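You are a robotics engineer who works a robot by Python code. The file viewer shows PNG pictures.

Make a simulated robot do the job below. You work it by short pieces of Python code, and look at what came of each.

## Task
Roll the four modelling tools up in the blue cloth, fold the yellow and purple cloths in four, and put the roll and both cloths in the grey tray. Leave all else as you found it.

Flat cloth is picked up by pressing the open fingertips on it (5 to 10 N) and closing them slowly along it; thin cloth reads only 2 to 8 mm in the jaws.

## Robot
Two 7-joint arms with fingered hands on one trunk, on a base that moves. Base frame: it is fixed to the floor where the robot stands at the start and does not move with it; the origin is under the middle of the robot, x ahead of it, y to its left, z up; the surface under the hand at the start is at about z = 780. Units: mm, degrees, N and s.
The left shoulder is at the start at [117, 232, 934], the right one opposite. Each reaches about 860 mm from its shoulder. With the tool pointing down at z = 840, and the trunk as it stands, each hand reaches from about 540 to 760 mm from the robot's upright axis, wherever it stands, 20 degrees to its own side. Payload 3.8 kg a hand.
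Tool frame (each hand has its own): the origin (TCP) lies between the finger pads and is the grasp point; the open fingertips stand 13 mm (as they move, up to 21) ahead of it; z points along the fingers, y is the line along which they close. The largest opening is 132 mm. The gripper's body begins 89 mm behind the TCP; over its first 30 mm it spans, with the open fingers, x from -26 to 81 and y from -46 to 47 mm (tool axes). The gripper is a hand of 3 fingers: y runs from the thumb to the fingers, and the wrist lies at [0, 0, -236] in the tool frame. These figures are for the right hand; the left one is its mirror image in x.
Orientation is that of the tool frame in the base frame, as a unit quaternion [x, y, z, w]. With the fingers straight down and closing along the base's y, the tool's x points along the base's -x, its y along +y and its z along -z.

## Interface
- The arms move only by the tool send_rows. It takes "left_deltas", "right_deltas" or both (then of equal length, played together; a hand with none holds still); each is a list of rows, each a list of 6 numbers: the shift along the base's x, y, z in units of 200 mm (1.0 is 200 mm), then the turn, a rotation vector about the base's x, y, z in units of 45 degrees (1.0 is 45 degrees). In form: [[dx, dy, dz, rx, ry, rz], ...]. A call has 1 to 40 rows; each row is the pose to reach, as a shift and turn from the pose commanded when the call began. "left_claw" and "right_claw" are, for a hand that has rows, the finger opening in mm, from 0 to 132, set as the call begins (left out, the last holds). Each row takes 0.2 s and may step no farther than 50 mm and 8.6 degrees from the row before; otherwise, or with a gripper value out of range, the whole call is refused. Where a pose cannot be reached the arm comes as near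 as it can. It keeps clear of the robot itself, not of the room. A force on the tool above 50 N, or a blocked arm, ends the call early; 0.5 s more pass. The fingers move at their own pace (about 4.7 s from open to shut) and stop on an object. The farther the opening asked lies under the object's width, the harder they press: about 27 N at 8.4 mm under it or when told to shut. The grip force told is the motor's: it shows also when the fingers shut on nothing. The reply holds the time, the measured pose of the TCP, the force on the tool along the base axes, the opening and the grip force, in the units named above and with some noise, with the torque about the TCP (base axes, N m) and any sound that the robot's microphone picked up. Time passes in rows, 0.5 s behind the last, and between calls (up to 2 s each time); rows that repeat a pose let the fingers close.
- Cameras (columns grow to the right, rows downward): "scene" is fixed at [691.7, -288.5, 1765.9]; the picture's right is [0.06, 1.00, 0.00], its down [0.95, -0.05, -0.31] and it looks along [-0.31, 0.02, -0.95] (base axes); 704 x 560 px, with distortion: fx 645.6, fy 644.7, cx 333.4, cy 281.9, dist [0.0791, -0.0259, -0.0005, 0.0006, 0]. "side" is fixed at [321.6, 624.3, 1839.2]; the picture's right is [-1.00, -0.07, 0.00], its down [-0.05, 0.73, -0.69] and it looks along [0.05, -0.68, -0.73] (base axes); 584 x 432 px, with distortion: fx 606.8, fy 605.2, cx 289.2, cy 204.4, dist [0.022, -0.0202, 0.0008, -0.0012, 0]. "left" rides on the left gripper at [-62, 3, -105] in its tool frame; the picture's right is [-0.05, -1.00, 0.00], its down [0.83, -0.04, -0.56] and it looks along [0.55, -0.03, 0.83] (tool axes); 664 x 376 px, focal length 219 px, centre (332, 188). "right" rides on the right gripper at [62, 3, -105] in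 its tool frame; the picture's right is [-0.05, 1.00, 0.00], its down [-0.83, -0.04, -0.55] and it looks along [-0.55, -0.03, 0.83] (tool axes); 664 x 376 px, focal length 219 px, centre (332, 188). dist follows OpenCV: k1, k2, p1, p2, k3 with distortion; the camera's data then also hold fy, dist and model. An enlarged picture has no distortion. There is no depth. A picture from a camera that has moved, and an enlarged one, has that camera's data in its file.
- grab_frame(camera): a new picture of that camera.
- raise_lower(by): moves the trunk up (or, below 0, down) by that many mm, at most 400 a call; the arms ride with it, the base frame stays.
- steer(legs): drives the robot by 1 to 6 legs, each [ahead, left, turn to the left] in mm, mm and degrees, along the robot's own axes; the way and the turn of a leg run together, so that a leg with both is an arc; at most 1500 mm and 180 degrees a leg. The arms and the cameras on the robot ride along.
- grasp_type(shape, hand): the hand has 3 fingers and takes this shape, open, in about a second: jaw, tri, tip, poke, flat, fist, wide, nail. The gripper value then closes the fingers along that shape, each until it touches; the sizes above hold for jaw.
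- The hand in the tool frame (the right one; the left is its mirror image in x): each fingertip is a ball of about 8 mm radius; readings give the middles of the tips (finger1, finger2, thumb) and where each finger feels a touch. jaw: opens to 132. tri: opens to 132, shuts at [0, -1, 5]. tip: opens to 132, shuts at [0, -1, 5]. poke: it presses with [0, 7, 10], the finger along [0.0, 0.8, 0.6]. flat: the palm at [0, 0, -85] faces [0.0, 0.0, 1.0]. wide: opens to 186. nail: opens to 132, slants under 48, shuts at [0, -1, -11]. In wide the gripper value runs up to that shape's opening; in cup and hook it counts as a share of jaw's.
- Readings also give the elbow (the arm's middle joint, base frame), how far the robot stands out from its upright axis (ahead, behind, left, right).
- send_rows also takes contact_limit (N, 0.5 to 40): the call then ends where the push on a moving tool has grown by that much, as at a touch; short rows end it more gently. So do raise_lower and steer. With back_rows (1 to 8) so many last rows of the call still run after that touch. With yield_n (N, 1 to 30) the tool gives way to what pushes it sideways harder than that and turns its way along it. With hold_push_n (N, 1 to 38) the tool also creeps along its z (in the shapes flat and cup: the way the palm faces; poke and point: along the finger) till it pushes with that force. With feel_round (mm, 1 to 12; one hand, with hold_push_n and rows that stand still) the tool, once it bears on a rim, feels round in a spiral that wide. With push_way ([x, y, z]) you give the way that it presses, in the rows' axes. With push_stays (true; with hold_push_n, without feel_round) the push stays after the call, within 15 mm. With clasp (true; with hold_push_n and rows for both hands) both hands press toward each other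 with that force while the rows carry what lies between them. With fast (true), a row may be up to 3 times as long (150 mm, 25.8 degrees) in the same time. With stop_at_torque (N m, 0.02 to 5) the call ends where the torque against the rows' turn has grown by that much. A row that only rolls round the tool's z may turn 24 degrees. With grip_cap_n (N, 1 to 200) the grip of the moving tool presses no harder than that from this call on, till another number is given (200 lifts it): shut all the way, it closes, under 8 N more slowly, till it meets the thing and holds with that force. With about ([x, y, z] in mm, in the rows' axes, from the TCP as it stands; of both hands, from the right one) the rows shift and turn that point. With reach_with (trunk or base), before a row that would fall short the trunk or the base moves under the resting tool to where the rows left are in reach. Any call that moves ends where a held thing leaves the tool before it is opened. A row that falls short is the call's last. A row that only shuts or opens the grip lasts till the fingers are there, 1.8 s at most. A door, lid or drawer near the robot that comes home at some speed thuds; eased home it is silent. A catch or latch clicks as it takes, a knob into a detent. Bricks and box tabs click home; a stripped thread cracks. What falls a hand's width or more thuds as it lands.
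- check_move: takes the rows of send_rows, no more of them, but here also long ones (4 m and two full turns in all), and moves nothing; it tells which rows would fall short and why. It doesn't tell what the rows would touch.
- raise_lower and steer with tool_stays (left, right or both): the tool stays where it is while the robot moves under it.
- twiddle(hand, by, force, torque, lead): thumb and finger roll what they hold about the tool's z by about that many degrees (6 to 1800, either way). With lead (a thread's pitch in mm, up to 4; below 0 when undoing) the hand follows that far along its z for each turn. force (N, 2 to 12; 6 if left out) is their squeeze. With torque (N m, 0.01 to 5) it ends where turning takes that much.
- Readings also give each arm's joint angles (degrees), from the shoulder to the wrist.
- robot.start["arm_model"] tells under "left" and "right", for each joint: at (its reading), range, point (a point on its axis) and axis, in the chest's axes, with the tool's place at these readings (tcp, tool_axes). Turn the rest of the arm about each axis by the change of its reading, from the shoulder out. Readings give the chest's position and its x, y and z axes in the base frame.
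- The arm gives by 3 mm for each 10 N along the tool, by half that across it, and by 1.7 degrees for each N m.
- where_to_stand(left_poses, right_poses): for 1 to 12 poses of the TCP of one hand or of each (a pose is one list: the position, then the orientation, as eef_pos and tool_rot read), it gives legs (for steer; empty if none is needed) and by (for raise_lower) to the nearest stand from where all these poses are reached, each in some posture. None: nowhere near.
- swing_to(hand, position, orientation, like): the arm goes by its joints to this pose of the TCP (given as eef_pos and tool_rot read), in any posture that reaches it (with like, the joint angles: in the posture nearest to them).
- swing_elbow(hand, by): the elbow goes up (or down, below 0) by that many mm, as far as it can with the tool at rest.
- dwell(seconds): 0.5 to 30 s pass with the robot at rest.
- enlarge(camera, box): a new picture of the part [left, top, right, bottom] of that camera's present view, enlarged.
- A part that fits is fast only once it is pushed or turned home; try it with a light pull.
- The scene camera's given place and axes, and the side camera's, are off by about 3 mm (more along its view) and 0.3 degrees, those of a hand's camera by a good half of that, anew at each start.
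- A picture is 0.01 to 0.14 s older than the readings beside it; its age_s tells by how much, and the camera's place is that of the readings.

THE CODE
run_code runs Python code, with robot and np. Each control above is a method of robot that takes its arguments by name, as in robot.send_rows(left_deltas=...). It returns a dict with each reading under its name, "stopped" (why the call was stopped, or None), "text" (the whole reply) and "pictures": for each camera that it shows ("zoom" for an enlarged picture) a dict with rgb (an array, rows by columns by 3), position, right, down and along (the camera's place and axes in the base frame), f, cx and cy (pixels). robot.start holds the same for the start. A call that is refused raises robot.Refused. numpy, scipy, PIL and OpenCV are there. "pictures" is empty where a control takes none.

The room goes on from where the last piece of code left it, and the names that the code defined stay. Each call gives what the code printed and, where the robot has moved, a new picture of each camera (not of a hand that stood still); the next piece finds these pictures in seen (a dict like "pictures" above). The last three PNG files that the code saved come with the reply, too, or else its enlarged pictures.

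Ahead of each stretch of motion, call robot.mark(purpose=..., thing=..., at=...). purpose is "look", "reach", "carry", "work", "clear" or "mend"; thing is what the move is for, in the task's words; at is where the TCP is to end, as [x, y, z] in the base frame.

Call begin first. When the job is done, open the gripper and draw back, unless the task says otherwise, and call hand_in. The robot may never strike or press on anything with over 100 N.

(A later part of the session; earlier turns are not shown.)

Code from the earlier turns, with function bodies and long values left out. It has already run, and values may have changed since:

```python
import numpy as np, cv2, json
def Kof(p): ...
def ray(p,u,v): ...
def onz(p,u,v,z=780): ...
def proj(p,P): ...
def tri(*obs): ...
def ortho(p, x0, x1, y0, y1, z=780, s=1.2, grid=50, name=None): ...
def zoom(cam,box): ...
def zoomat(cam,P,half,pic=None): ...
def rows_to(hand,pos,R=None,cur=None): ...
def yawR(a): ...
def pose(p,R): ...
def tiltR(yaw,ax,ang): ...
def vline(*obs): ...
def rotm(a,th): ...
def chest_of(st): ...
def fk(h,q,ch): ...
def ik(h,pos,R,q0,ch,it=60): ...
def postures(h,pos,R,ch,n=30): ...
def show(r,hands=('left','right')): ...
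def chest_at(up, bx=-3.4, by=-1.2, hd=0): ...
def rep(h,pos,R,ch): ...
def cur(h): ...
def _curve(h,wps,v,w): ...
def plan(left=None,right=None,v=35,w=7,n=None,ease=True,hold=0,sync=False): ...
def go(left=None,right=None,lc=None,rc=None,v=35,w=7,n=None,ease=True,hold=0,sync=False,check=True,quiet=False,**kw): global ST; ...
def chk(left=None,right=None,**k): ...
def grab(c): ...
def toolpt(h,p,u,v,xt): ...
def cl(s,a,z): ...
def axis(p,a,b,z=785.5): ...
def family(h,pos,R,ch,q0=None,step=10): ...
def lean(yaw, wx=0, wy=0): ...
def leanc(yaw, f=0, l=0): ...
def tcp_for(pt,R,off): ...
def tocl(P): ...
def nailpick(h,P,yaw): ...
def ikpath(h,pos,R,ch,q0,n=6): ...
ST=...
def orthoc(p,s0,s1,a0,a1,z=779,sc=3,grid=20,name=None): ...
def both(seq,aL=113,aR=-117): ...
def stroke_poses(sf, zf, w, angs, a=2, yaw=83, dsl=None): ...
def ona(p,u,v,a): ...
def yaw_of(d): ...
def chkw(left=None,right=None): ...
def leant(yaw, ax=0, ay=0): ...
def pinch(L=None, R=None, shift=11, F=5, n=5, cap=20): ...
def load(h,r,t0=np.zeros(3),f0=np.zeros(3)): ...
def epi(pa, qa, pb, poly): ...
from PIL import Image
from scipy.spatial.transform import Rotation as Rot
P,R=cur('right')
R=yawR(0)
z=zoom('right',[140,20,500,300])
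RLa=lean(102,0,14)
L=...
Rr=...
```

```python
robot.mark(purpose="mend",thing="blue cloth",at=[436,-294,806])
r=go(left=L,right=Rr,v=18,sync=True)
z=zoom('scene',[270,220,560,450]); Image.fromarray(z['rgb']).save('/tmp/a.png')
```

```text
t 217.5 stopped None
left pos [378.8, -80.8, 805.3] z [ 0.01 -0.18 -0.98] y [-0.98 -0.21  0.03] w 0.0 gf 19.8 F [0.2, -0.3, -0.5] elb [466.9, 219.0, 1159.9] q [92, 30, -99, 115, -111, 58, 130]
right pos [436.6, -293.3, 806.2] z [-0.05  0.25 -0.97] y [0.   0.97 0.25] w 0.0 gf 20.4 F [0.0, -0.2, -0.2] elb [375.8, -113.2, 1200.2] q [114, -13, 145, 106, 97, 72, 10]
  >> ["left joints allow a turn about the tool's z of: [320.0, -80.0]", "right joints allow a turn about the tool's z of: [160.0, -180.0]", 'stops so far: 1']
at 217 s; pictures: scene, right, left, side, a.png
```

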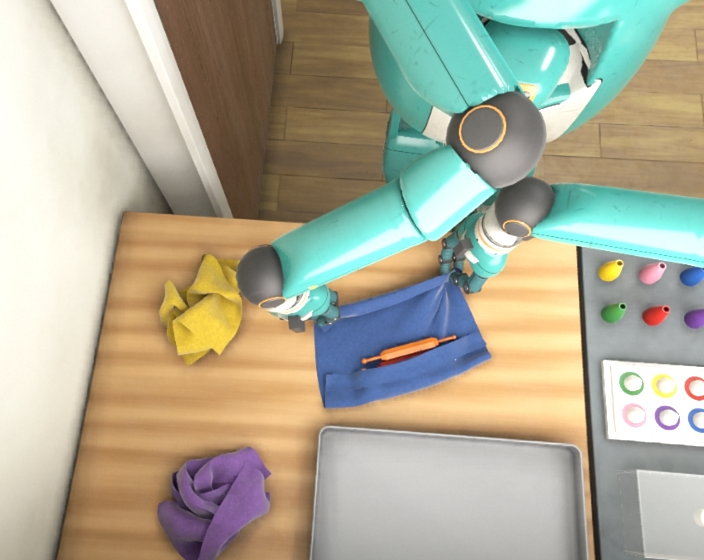

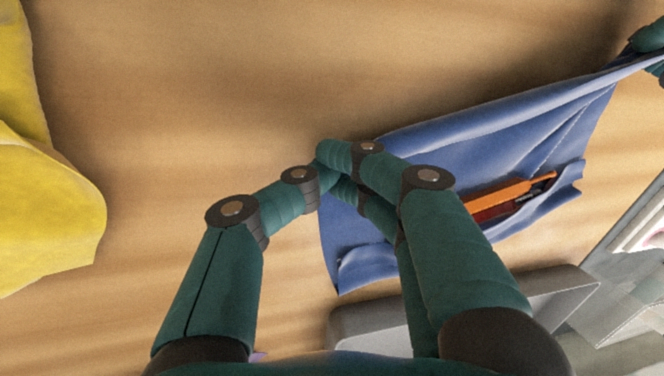

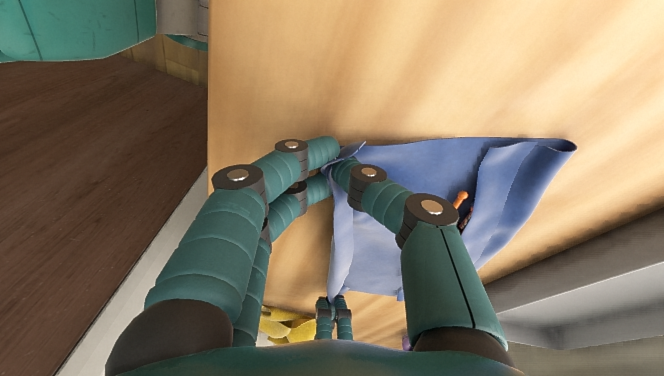

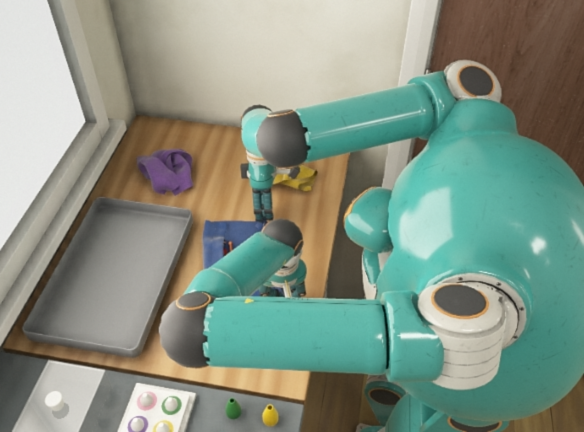

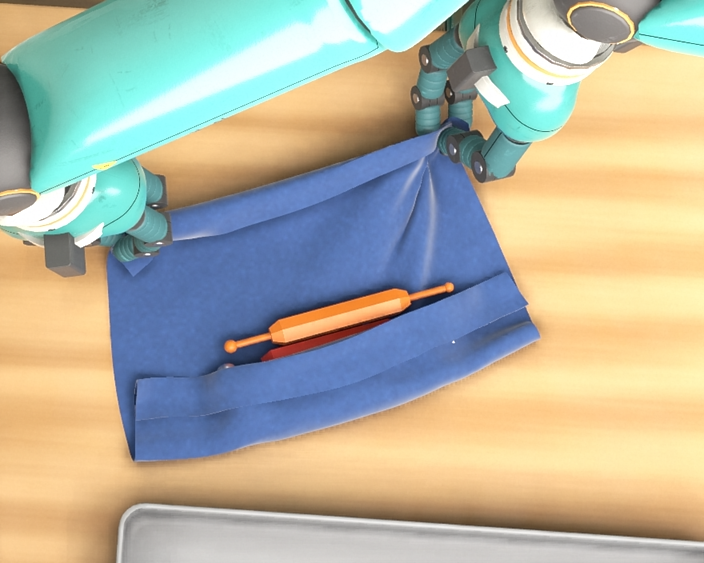

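```python
z=zoom('scene',[295,255,515,430])
ortho(z,360,610,-335,-15,z=790,s=3,grid=20,name='/tmp/a.png')
z3=zoom('left',[420,110,600,290]); Image.fromarray(z3['rgb']).save('/tmp/c.png')
z3=zoom('right',[300,120,620,310]); Image.fromarray(z3['rgb']).save('/tmp/b.png')
```

```text
at 217 s; pictures: a.png, c.png, b.png
```

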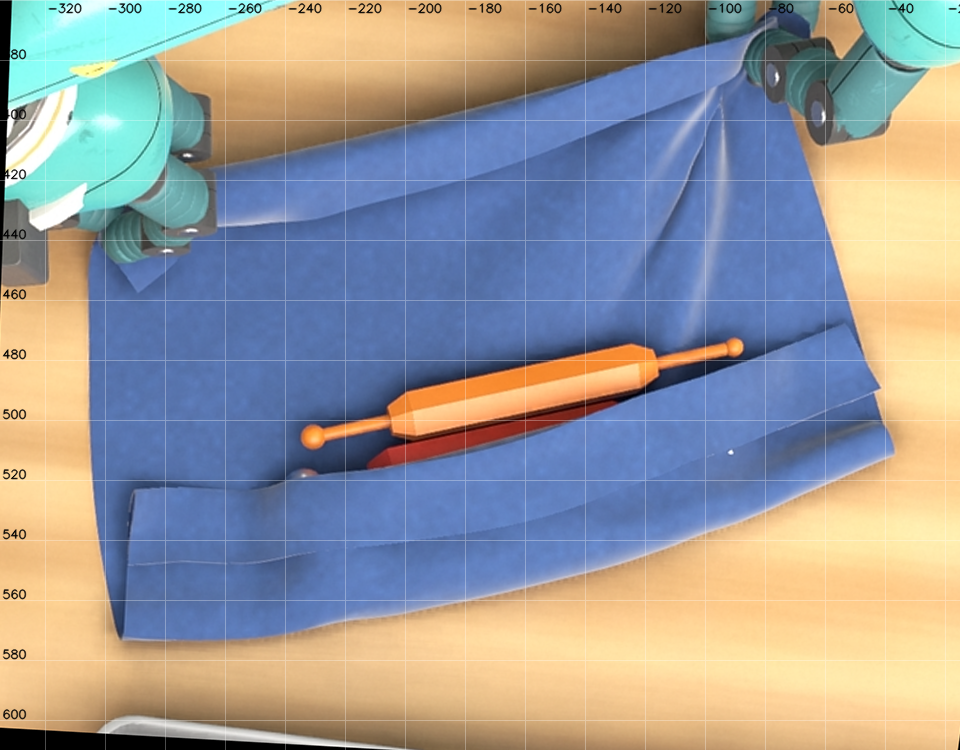

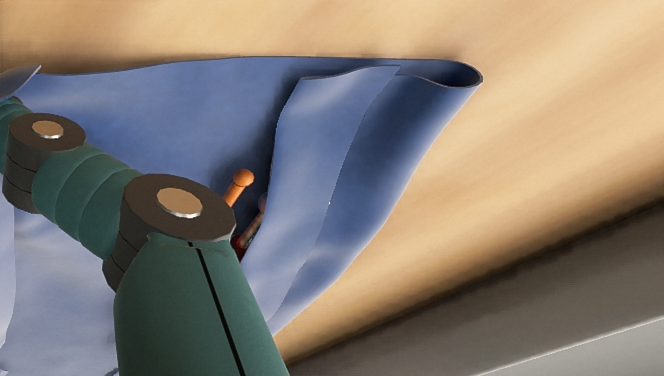

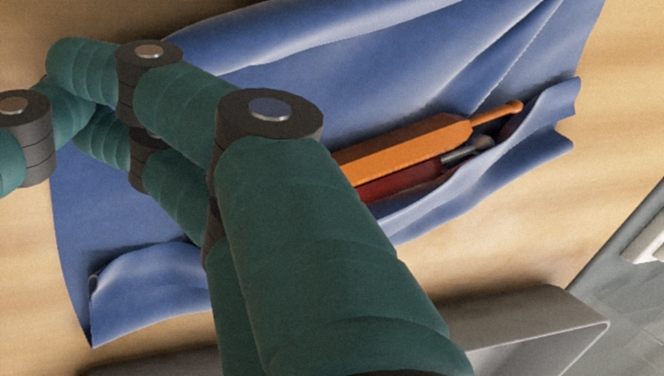

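```python
L=[(np.array([352,-87,798.]),lean(102,0,8))]
Rr=[(np.array([398,-304,799.]),lean(0,3,-15))]
print(chkw(left=L,right=Rr))
r=go(left=L,right=Rr,v=10,sync=True)
z=zoom('scene',[285,235,505,410])
ortho(z,320,590,-345,-25,z=788,s=3,grid=20,name='/tmp/a.png')
```

```text
every row is in reach
True
t 218.9 stopped None
left pos [351.6, -87.0, 797.9] z [ 0.   -0.14 -0.99] y [-0.98 -0.21  0.03] w 0.0 gf 20.2 F [-0.1, -0.2, -0.3] elb [465.0, 195.0, 1150.9] q [92, 26, -99, 115, -111, 62, 134]
right pos [397.7, -304.3, 799.0] z [-0.05  0.26 -0.97] y [0.   0.97 0.26] w 0.0 gf 19.0 F [0.3, 0.3, -0.1] elb [378.0, -118.1, 1193.9] q [113, -12, 146, 113, 100, 72, 2]
  >> ["left joints allow a turn about the tool's z of: [270.0, -80.0]", "right joints allow a turn about the tool's z of: [170.0, -170.0]", 'stops so far: 1']
at 219 s; pictures: scene, right, left, side, a.png
```

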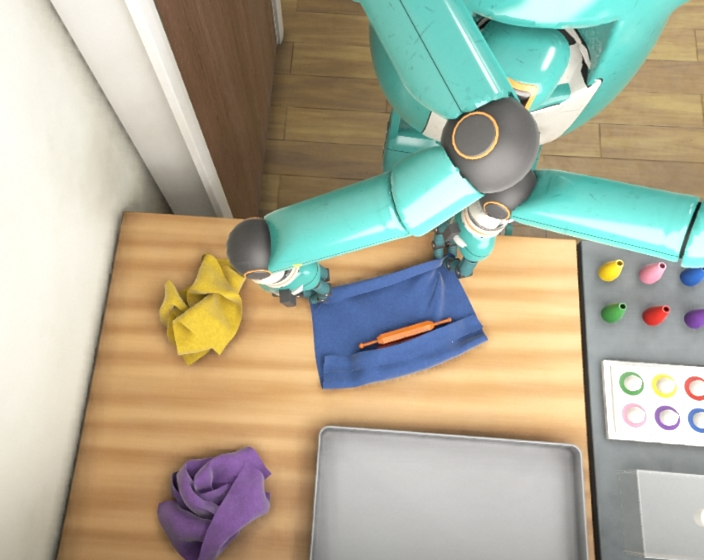

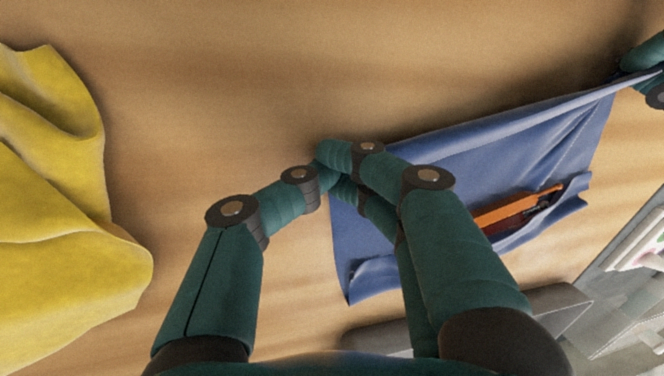

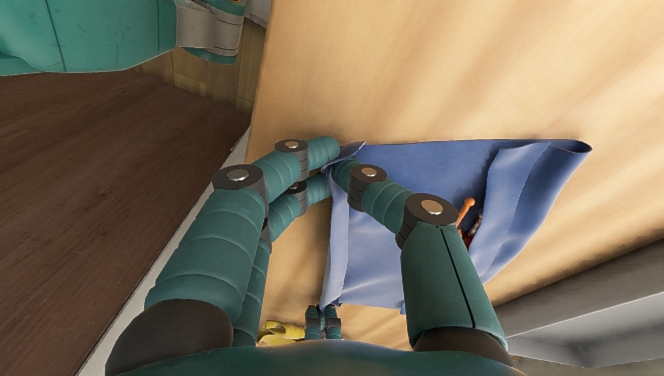

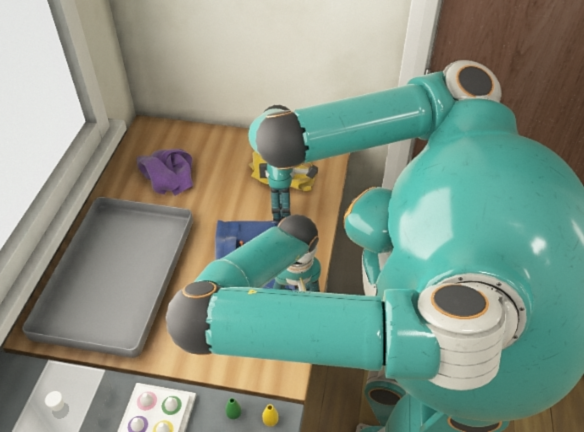

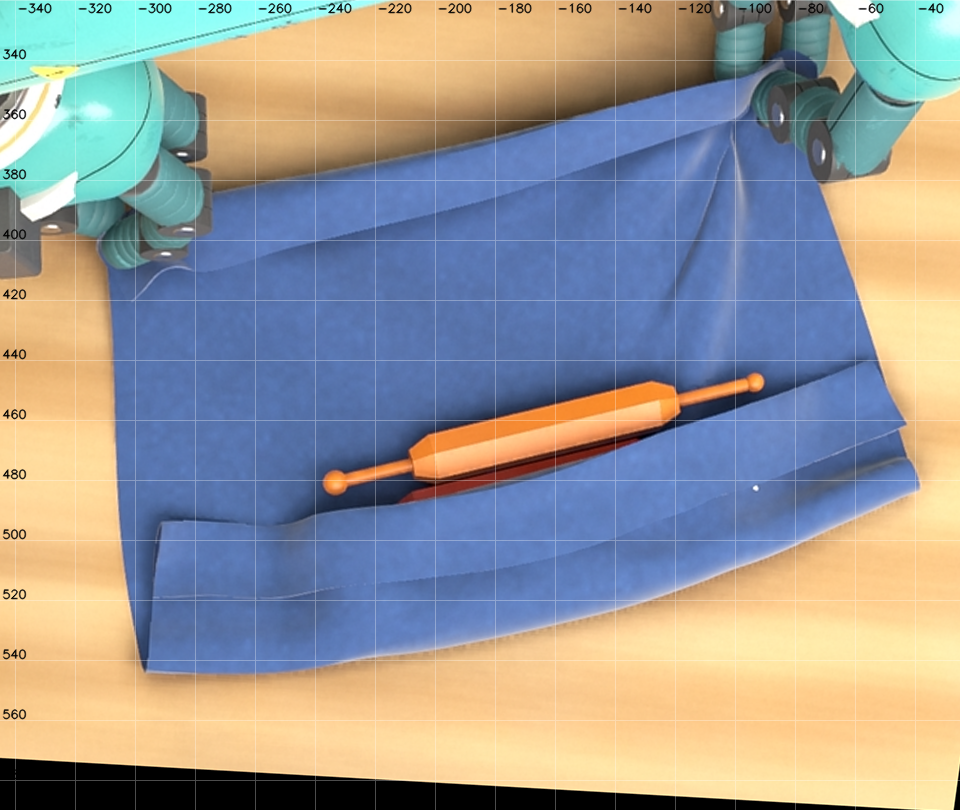

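```python
P,R=cur('left')
r=go(left=[(P+np.array([0,0,1]),R)],lc=16,n=3,quiet=True)
W=[(P+np.array([4,0,24]),R),(np.array([432,-172,822.]),lean(104,0,12))]
print(chkw(left=W))
```

```text
every row is in reach
True
at 220 s; pictures: scene, left, side
```

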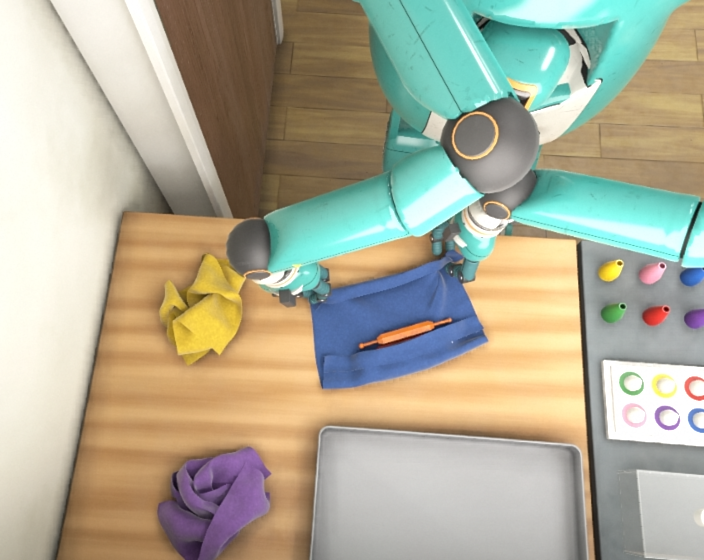

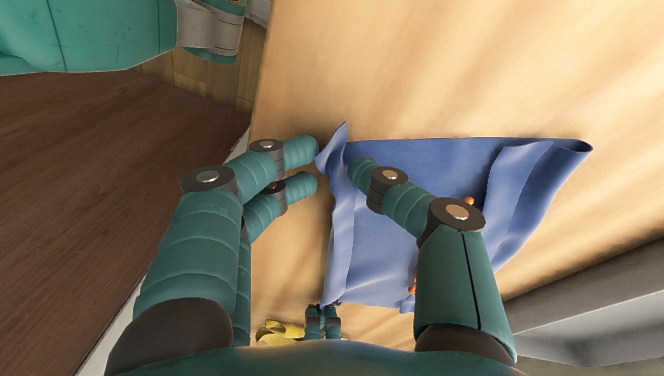

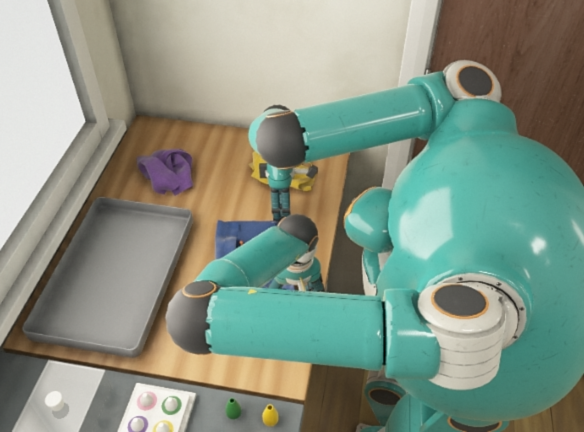

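```python
PR,RR=cur('right'); PL,RL=cur('left')
r=go(left=[(PL+np.array([1,0,10]),RL)],right=[(PR+np.array([0,0,1]),RR)],rc=16,n=3,quiet=True)
aa=np.array([-0.235,0.972,0]); nn=np.array([0.972,0.235,0])
WL=[(PL+np.array([4,0,28]),RL),(np.array([438,-172,818.]),lean(103.6,0,0))]
WR=[(PR+np.array([0,-3,28]),RR),(np.array([500,-385,850.]),lean(0,0,-6))]
print(chkw(left=WL,right=WR))
r=go(left=WL,right=WR,lc=6,v=28,sync=True)
l=grab('left')
z=zoom('scene',[285,235,505,410])
ortho(z,320,590,-345,-25,z=788,s=3,grid=20,name='/tmp/a.png')
ortho(l,380,560,-260,-60,z=788,s=4,grid=10,name='/tmp/b.png')
```

```text
every row is in reach
True
t 223.4 stopped None
left pos [437.0, -172.4, 818.0] z [-0.01  0.   -1.  ] y [-0.97 -0.23  0.  ] w 5.0 gf 0.2 F [-0.2, 0.0, -0.2] elb [444.9, 107.1, 1159.0] q [97, 11, -94, 80, -90, 70, 110]
right pos [499.7, -385.5, 850.8] z [-0.01  0.11 -0.99] y [0.01 0.99 0.11] w 17.3 gf 0.0 F [-0.1, 0.3, 0.0] elb [390.1, -153.0, 1187.0] q [108, -8, 129, 94, 93, 76, 17]
  >> ["left joints allow a turn about the tool's z of: [280.0, -60.0]", "right joints allow a turn about the tool's z of: [150.0, -190.0]", 'stops so far: 1']
at 223 s; pictures: scene, right, left, side, a.png, b.png
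```

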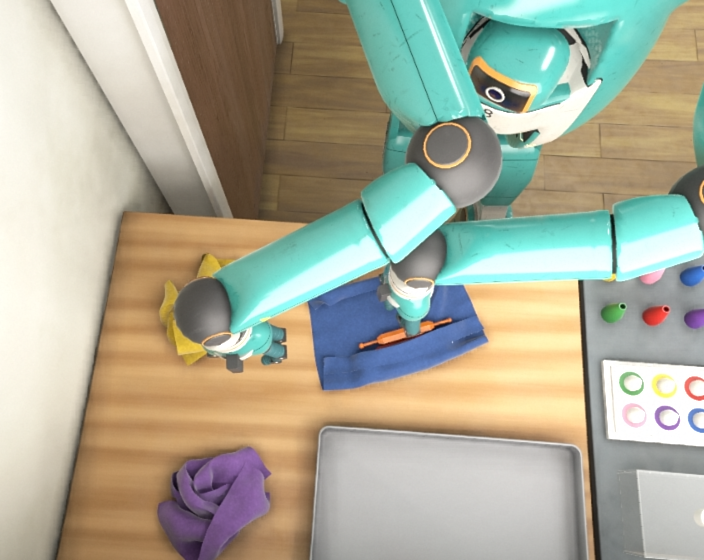

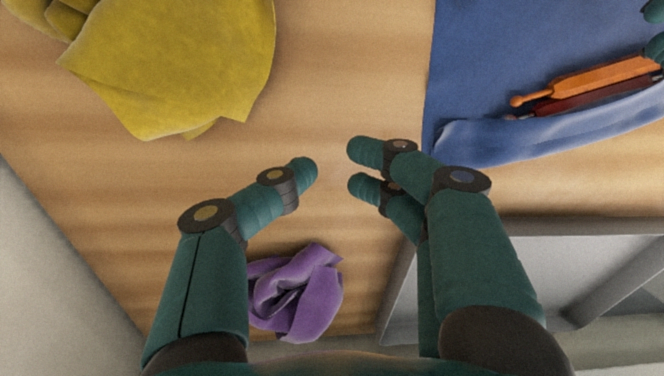

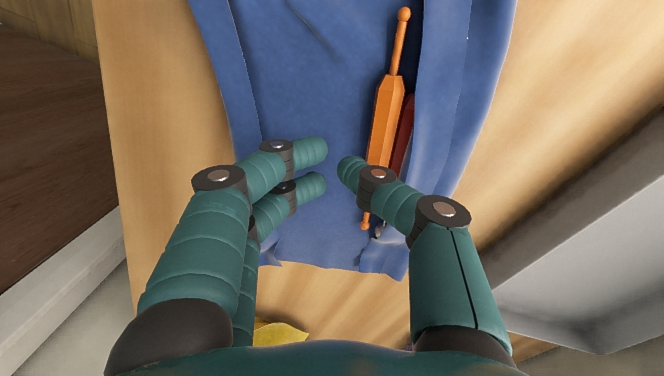

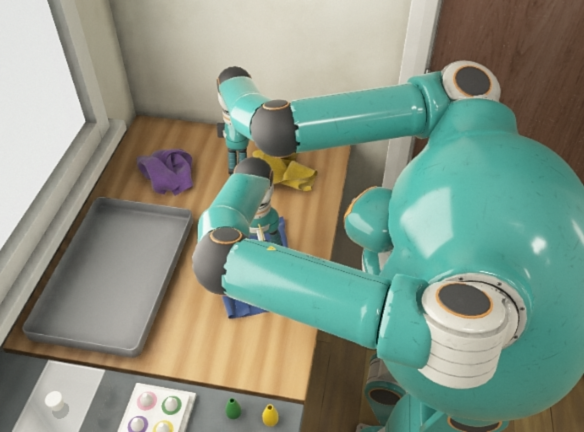

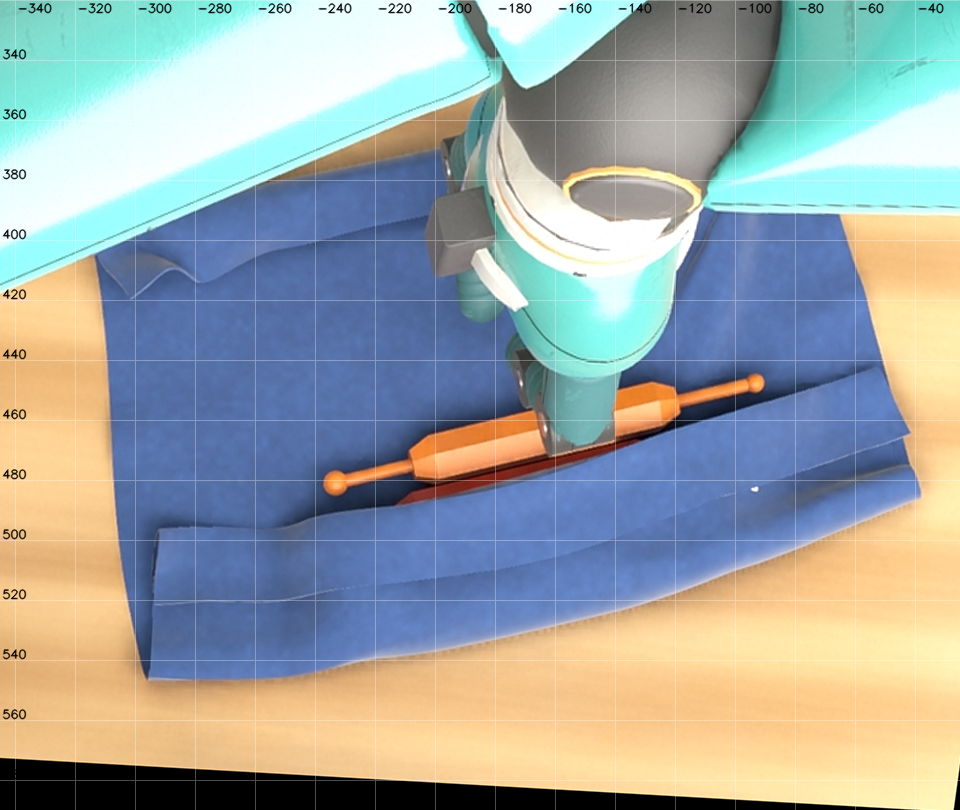

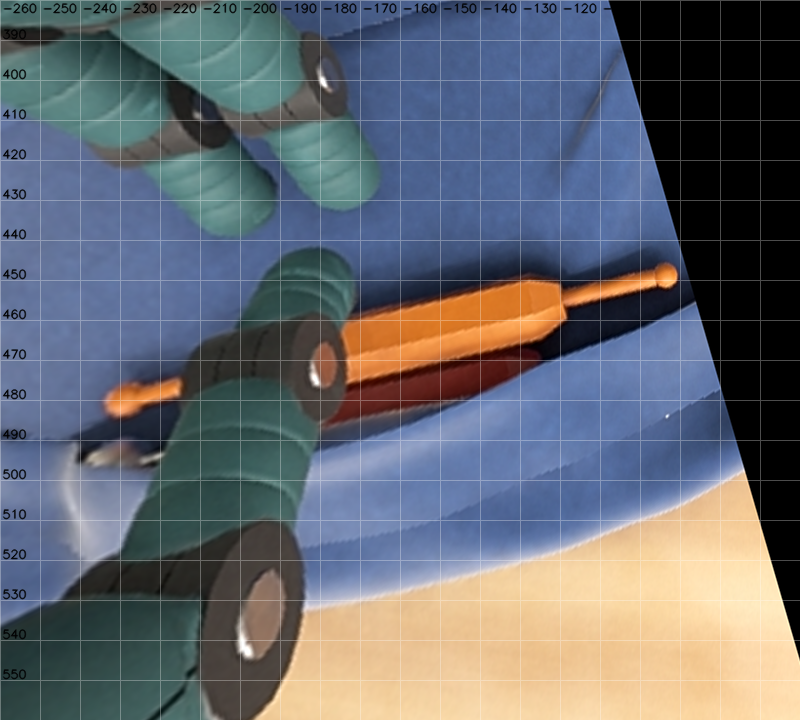

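```python
Rt=Rot.from_rotvec(np.radians(-2.0)*aa)*yawR(103.6)
print(Rt.apply([0,0,1]),Rt.apply([0,1,0]))
P0=np.array([432,-174,795.])
r=go(left=[(P0,Rt)],v=10,quiet=True)
r=go(left=[(P0-np.array([0,0,1.5]),Rt)],n=4,hold_push_n=3,check=False)
print(ST['left_fingertips'])
P=cur('left')[0]
r=go(left=[(P+nn*16,Rt)],lc=37,n=6,ease=False,hold=1,hold_push_n=3,check=False)
print(ST['left_fingertips'])
l=grab('left')
z=zoom('scene',[285,245,505,420])
ortho(z,340,610,-345,-25,z=788,s=3,grid=20,name='/tmp/a.png')
```

```text
[ 0.03392231  0.00820138 -0.99939082] [-0.97136888 -0.23499896 -0.03489965]
t 225.9 stopped None
left pos [431.3, -174.6, 792.2] z [ 0.03  0.01 -1.  ] y [-0.97 -0.24 -0.04] w 5.4 gf 0.0 F [-0.3, 0.5, 5.3] elb [438.9, 98.1, 1146.0] q [96, 8, -96, 80, -94, 68, 114]
  >> ["left joints allow a turn about the tool's z of: [280.0, -60.0]", 'stops so far: 1']
[[-12.0, 10.2, 5.1], [12.7, 9.9, 5.4], [-0.1, -12.1, 4.3]]
t 227.8 stopped None
left pos [446.2, -171.1, 794.0] z [ 0.03  0.01 -1.  ] y [-0.97 -0.24 -0.03] w 35.3 gf 0.0 F [-1.0, -0.2, 3.0] elb [441.0, 102.2, 1147.1] q [96, 9, -96, 78, -94, 68, 111]
  >> ["left joints allow a turn about the tool's z of: [280.0, -60.0]", 'stops so far: 1']
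[[-12.1, 26.7, 6.4], [12.0, 26.0, 5.3], [0.2, -28.1, 4.0]]
at 228 s; pictures: scene, left, side, a.png
```

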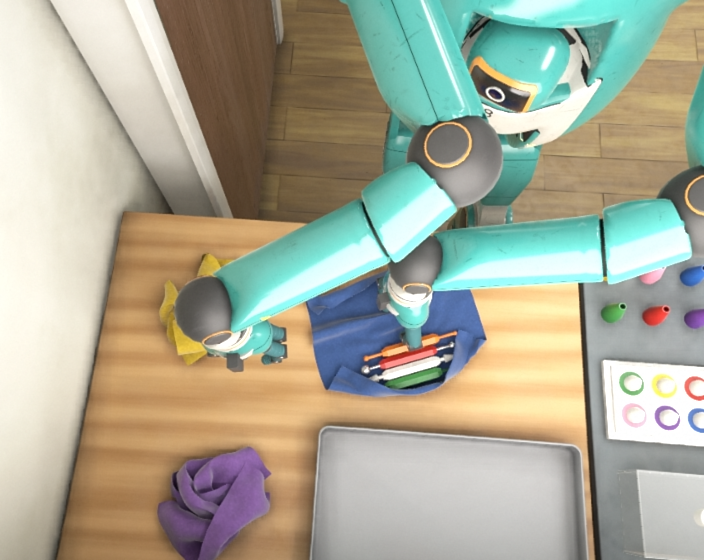

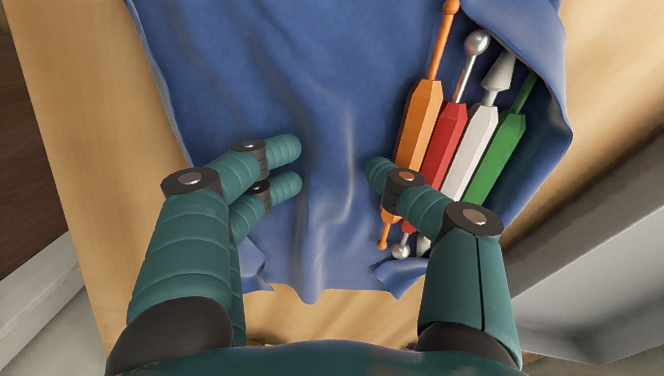

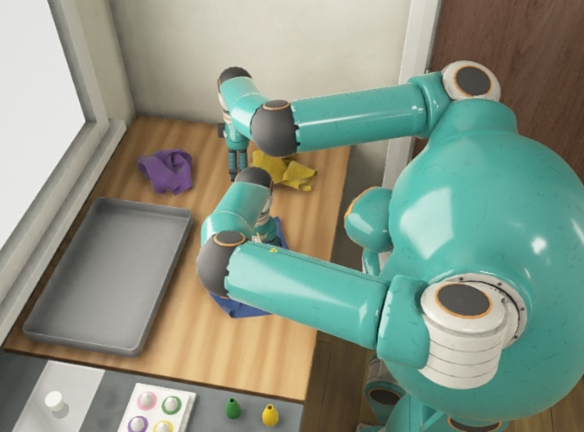

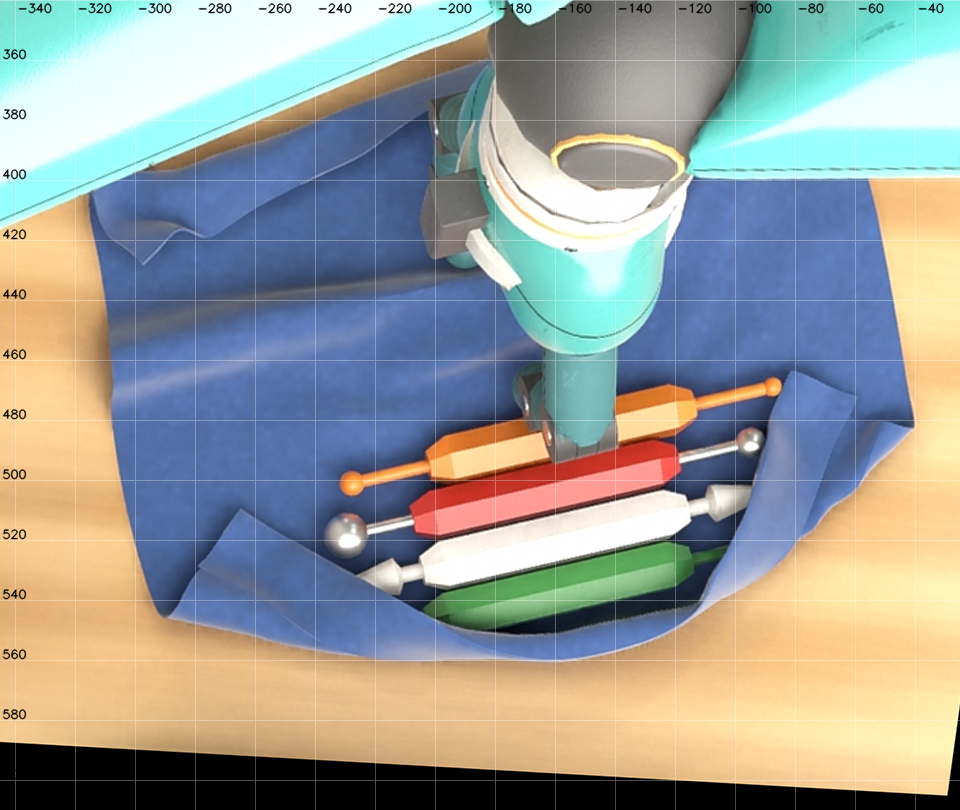

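```python
z=zoom('right',[400,40,664,220]); Image.fromarray(z['rgb']).save('/tmp/a.png')
z=zoom('left',[360,0,620,310]); Image.fromarray(z['rgb']).save('/tmp/b.png')
z=zoom('scene',[320,320,495,410]); Image.fromarray(z['rgb']).save('/tmp/c.png')
```

```text
at 229 s; pictures: a.png, b.png, c.png
```

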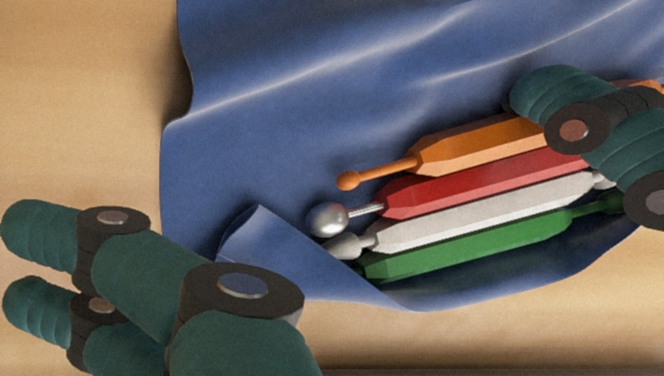

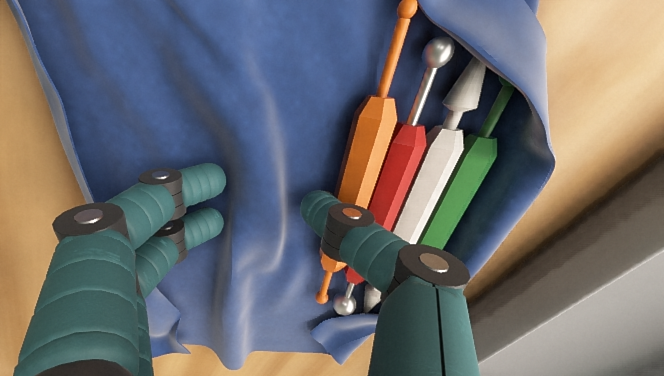

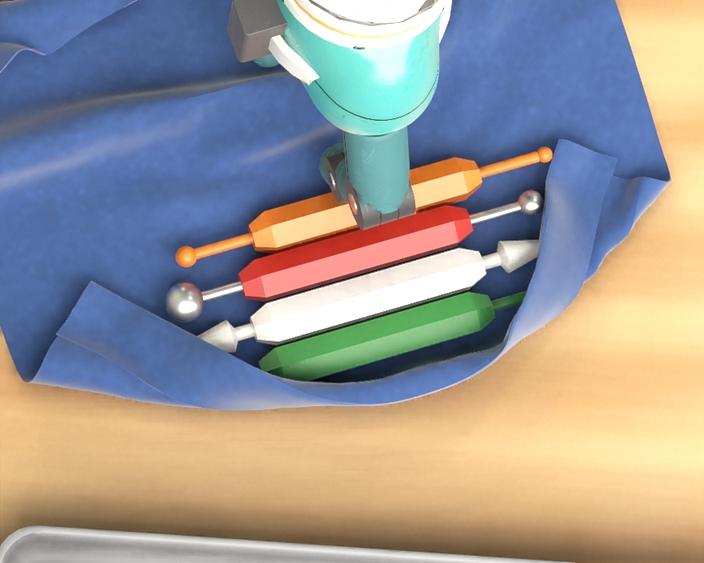

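```python
P,R=cur('left'); R=yawR(102)
r=go(left=[(P+np.array([0,0,26]),R),(np.array([520,-160,845.]),R),(np.array([556,-158,842.]),R)],lc=30,v=28)
l=grab('left')
z=zoom('left',[230,40,440,300]); Image.fromarray(z['rgb']).save('/tmp/b.png'); zl=z
z=zoom('right',[400,40,664,220]); Image.fromarray(z['rgb']).save('/tmp/a.png'); zr=z
```

```text
t 230.5 stopped None
left pos [556.7, -156.6, 840.6] z [ 0.  0. -1.] y [-0.98 -0.21 -0.  ] w 29.2 gf 0.2 F [0.0, -0.1, -0.3] elb [445.0, 109.0, 1158.9] q [97, 11, -90, 58, -85, 74, 86]
  >> ["left joints allow a turn about the tool's z of: [250.0, -90.0]", 'stops so far: 1']
at 230 s; pictures: scene, left, side, b.png, a.png
```

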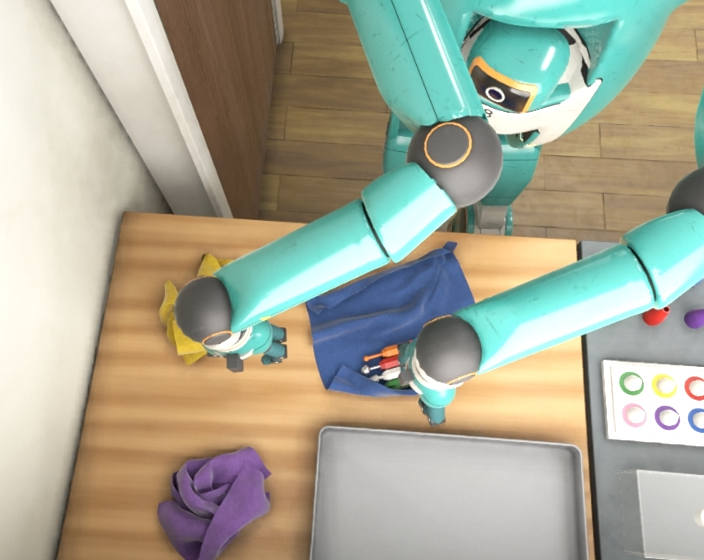

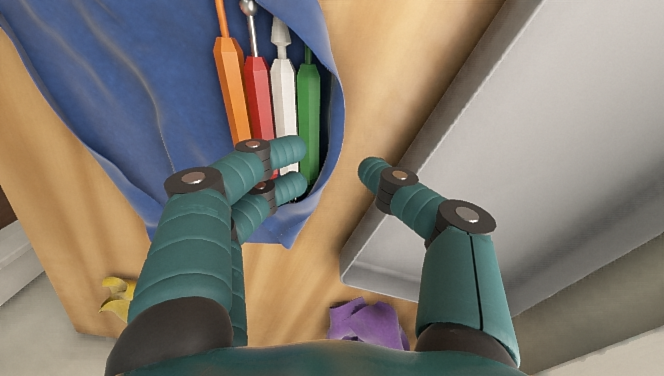

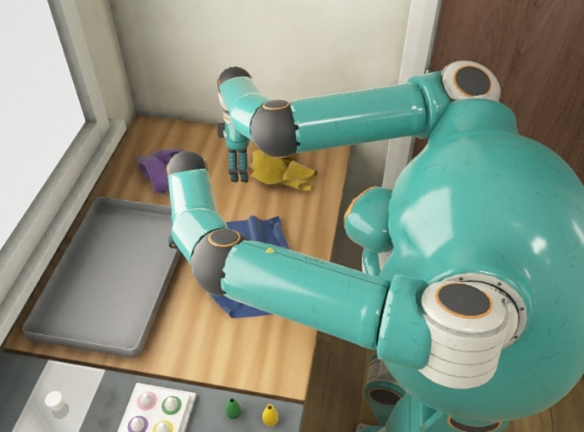

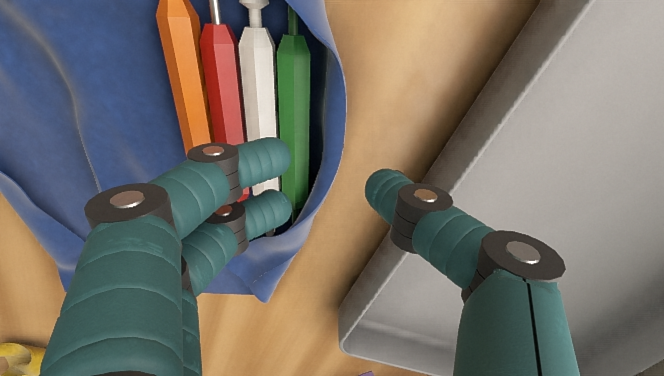

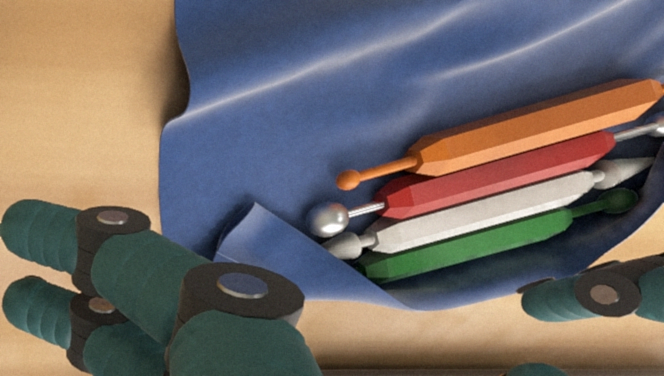

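```python
for z_ in (795,805,815,825):
    A=[onz(zl,u,v,z_)[:2].round(0) for u,v in ((340,70),(346,110),(341,155),(325,200))]
    B=[onz(zr,u,v,z_)[:2].round(0) for u,v in ((420,310),(470,303),(520,290),(575,272),(620,250))]
    print(z_,[list(a) for a in A],'|',[list(b) for b in B])
print([onz(zl,u,v,795)[:2].round(0) for u,v in ((293,40),(293,100),(258,100),(222,100),(182,100))])
```

```text
795 [[np.float64(551.0), np.float64(-121.0)], [np.float64(559.0), np.float64(-137.0)], [np.float64(563.0), np.float64(-159.0)], [np.float64(562.0), np.float64(-187.0)]] | [[np.float64(573.0), np.float64(-164.0)], [np.float64(572.0), np.float64(-138.0)], [np.float64(567.0), np.float64(-115.0)], [np.float64(560.0), np.float64(-91.0)], [np.float64(550.0), np.float64(-75.0)]]
805 [[np.float64(551.0), np.float64(-119.0)], [np.float64(558.0), np.float64(-134.0)], [np.float64(562.0), np.float64(-155.0)], [np.float64(561.0), np.float64(-181.0)]] | [[np.float64(564.0), np.float64(-178.0)], [np.float64(564.0), np.float64(-154.0)], [np.float64(559.0), np.float64(-132.0)], [np.float64(553.0), np.float64(-109.0)], [np.float64(543.0), np.float64(-95.0)]]
815 [[np.float64(550.0), np.float64(-118.0)], [np.float64(556.0), np.float64(-132.0)], [np.float64(560.0), np.float64(-151.0)], [np.float64(559.0), np.float64(-175.0)]] | [[np.float64(556.0), np.float64(-192.0)], [np.float64(555.0), np.float64(-170.0)], [np.float64(551.0), np.float64(-149.0)], [np.float64(545.0), np.float64(-128.0)], [np.float64(536.0), np.float64(-114.0)]]
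825 [[np.float64(549.0), np.float64(-116.0)], [np.float64(555.0), np.float64(-129.0)], [np.float64(558.0), np.float64(-147.0)], [np.float64(558.0), np.float64(-169.0)]] | [[np.float64(548.0), np.float64(-207.0)], [np.float64(547.0), np.float64(-186.0)], [np.float64(543.0), np.float64(-167.0)], [np.float64(537.0), np.float64(-147.0)], [np.float64(529.0), np.float64(-134.0)]]
[array([ 529., -115.]), array([ 534., -139.]), array([ 518., -143.]), array([ 502., -147.]), array([ 485., -152.])]
at 230 s; pictures: none, as the robot has not moved
```

```python
R=yawR(101)
robot.mark(purpose="mend",thing="blue cloth",at=[563,-160,802])
r=go(left=[(np.array([563,-159,822.]),R),(np.array([564,-160,806.]),R)],lc=16,v=9)
z=zoom('left',[230,40,440,300]); Image.fromarray(z['rgb']).save('/tmp/b.png')
z=zoom('right',[400,40,664,220]); Image.fromarray(z['rgb']).save('/tmp/a.png')
```

```text
t 231.8 stopped None
left pos [564.8, -160.5, 806.2] z [ 0.  0. -1.] y [-0.98 -0.19 -0.  ] w 15.8 gf 0.0 F [-0.3, 0.0, -0.3] elb [435.0, 92.9, 1134.0] q [94, 7, -91, 49, -86, 72, 80]
  >> ["left joints allow a turn about the tool's z of: [250.0, -90.0]", 'stops so far: 1']
at 232 s; pictures: scene, left, side, b.png, a.png
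```

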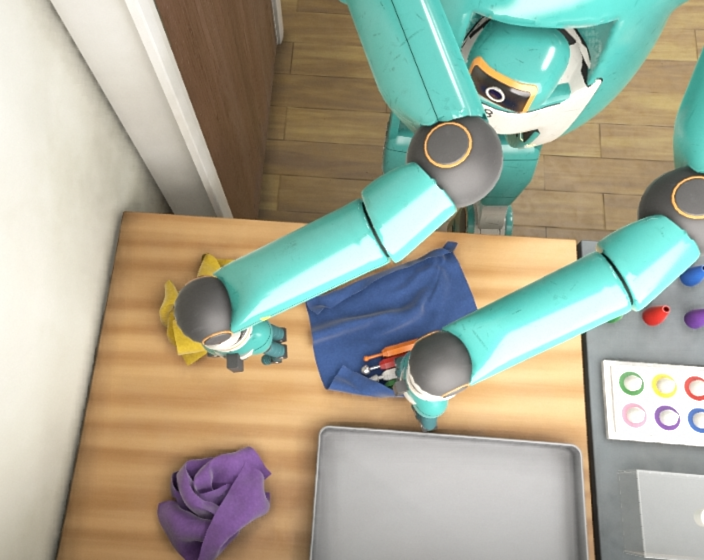

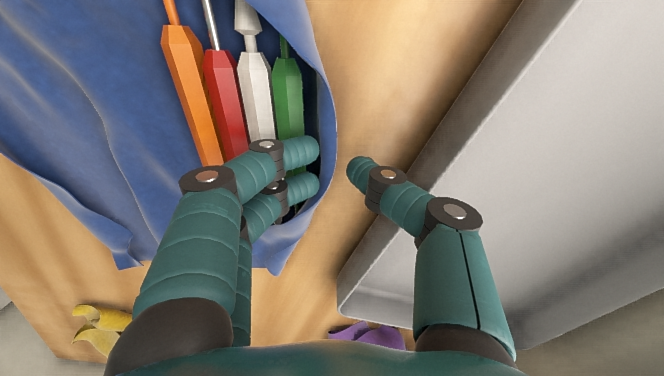

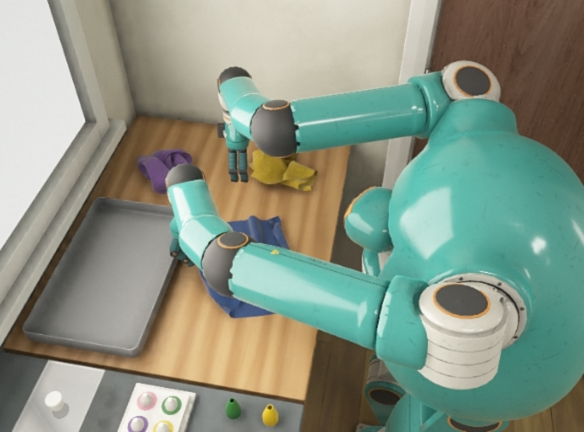

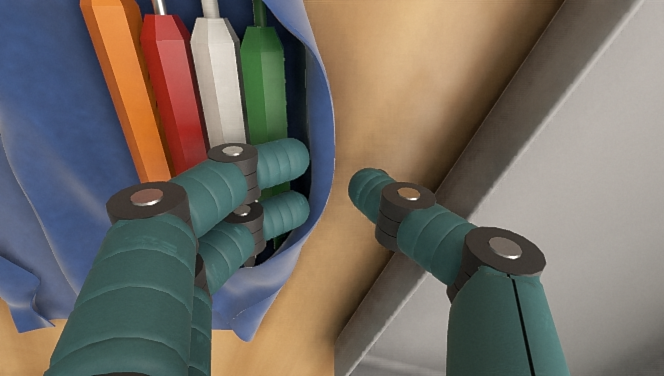

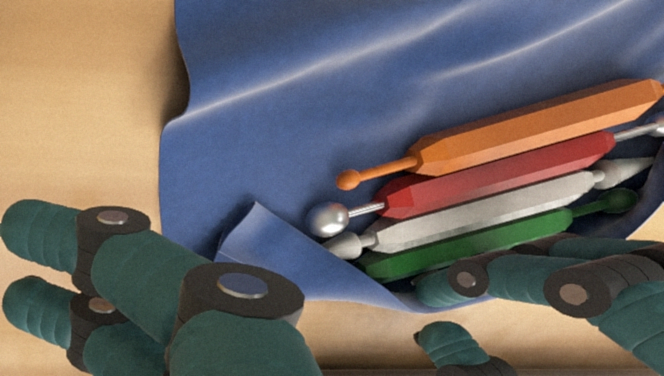

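```python
R=yawR(101)
r=go(left=[(np.array([563,-160.5,804.]),R)],lc=0,n=3,hold=2,grip_cap_n=20)
def Pn(x,z): return np.array([x,-160.5+(x-563)*0.235,z])
r=go(left=[(Pn(552,822),R),(Pn(535,834),R),(Pn(518,836),R)],v=9)
z=zoom('left',[200,20,440,300]); Image.fromarray(z['rgb']).save('/tmp/b.png')
z=zoom('right',[400,40,664,220]); Image.fromarray(z['rgb']).save('/tmp/a.png')
```

```text
t 233.3 stopped None
left pos [562.1, -160.6, 803.6] z [-0.  0. -1.] y [-0.98 -0.19  0.  ] w 0.0 gf 14.3 F [-0.1, -0.2, -0.2] elb [434.8, 92.9, 1132.8] q [93, 7, -91, 49, -86, 72, 80]
  >> ["left joints allow a turn about the tool's z of: [250.0, -90.0]", 'stops so far: 1']
t 235.2 stopped None
left pos [518.8, -170.8, 835.6] z [ 0.01 -0.   -1.  ] y [-0.98 -0.19 -0.01] w 0.0 gf 19.9 F [0.0, 0.0, -0.4] elb [444.2, 105.0, 1159.9] q [97, 10, -91, 65, -87, 72, 92]
  >> ["left joints allow a turn about the tool's z of: [260.0, -80.0]", 'stops so far: 1']
at 235 s; pictures: scene, left, side, b.png, a.png
```

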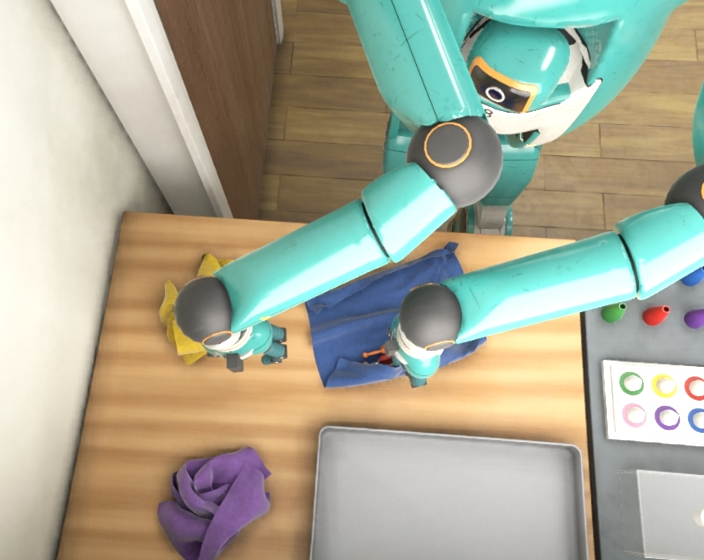

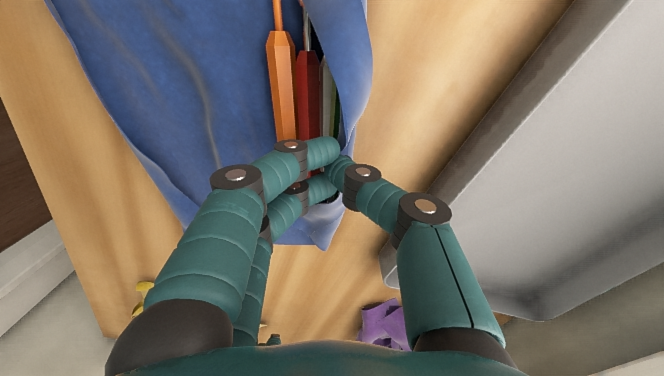

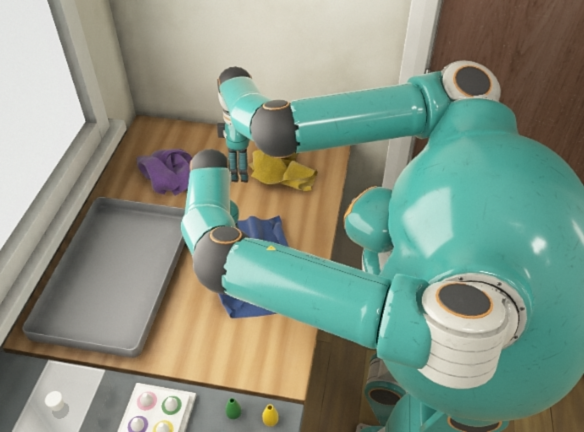

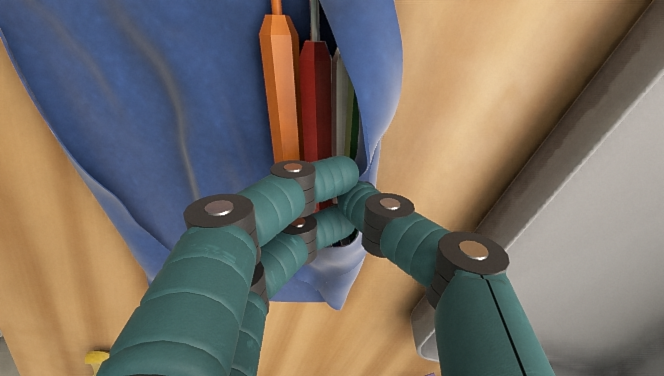

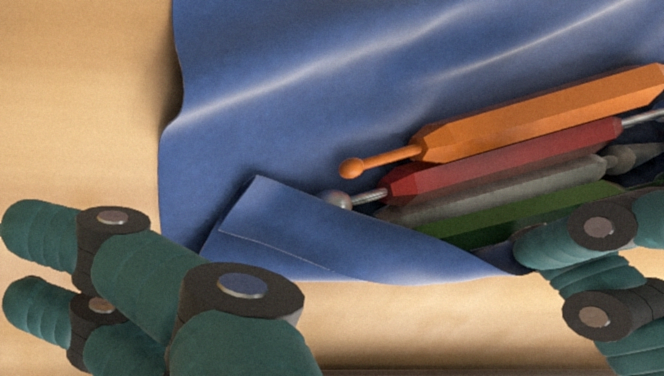

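```python
r=go(left=[(Pn(508,843),R),(Pn(494,840),R)],v=7)
z=zoom('left',[200,20,440,300]); Image.fromarray(z['rgb']).save('/tmp/b.png')
z=zoom('right',[400,20,664,200]); Image.fromarray(z['rgb']).save('/tmp/a.png')
```

```text
t 236.8 stopped None
left pos [493.6, -177.0, 840.4] z [-0.  0. -1.] y [-0.98 -0.18  0.  ] w 0.0 gf 20.4 F [-0.1, 0.2, -0.2] elb [444.1, 104.1, 1165.1] q [98, 11, -91, 69, -87, 72, 96]
  >> ["left joints allow a turn about the tool's z of: [260.0, -80.0]", 'stops so far: 1']
at 237 s; pictures: scene, left, side, b.png, a.png
```

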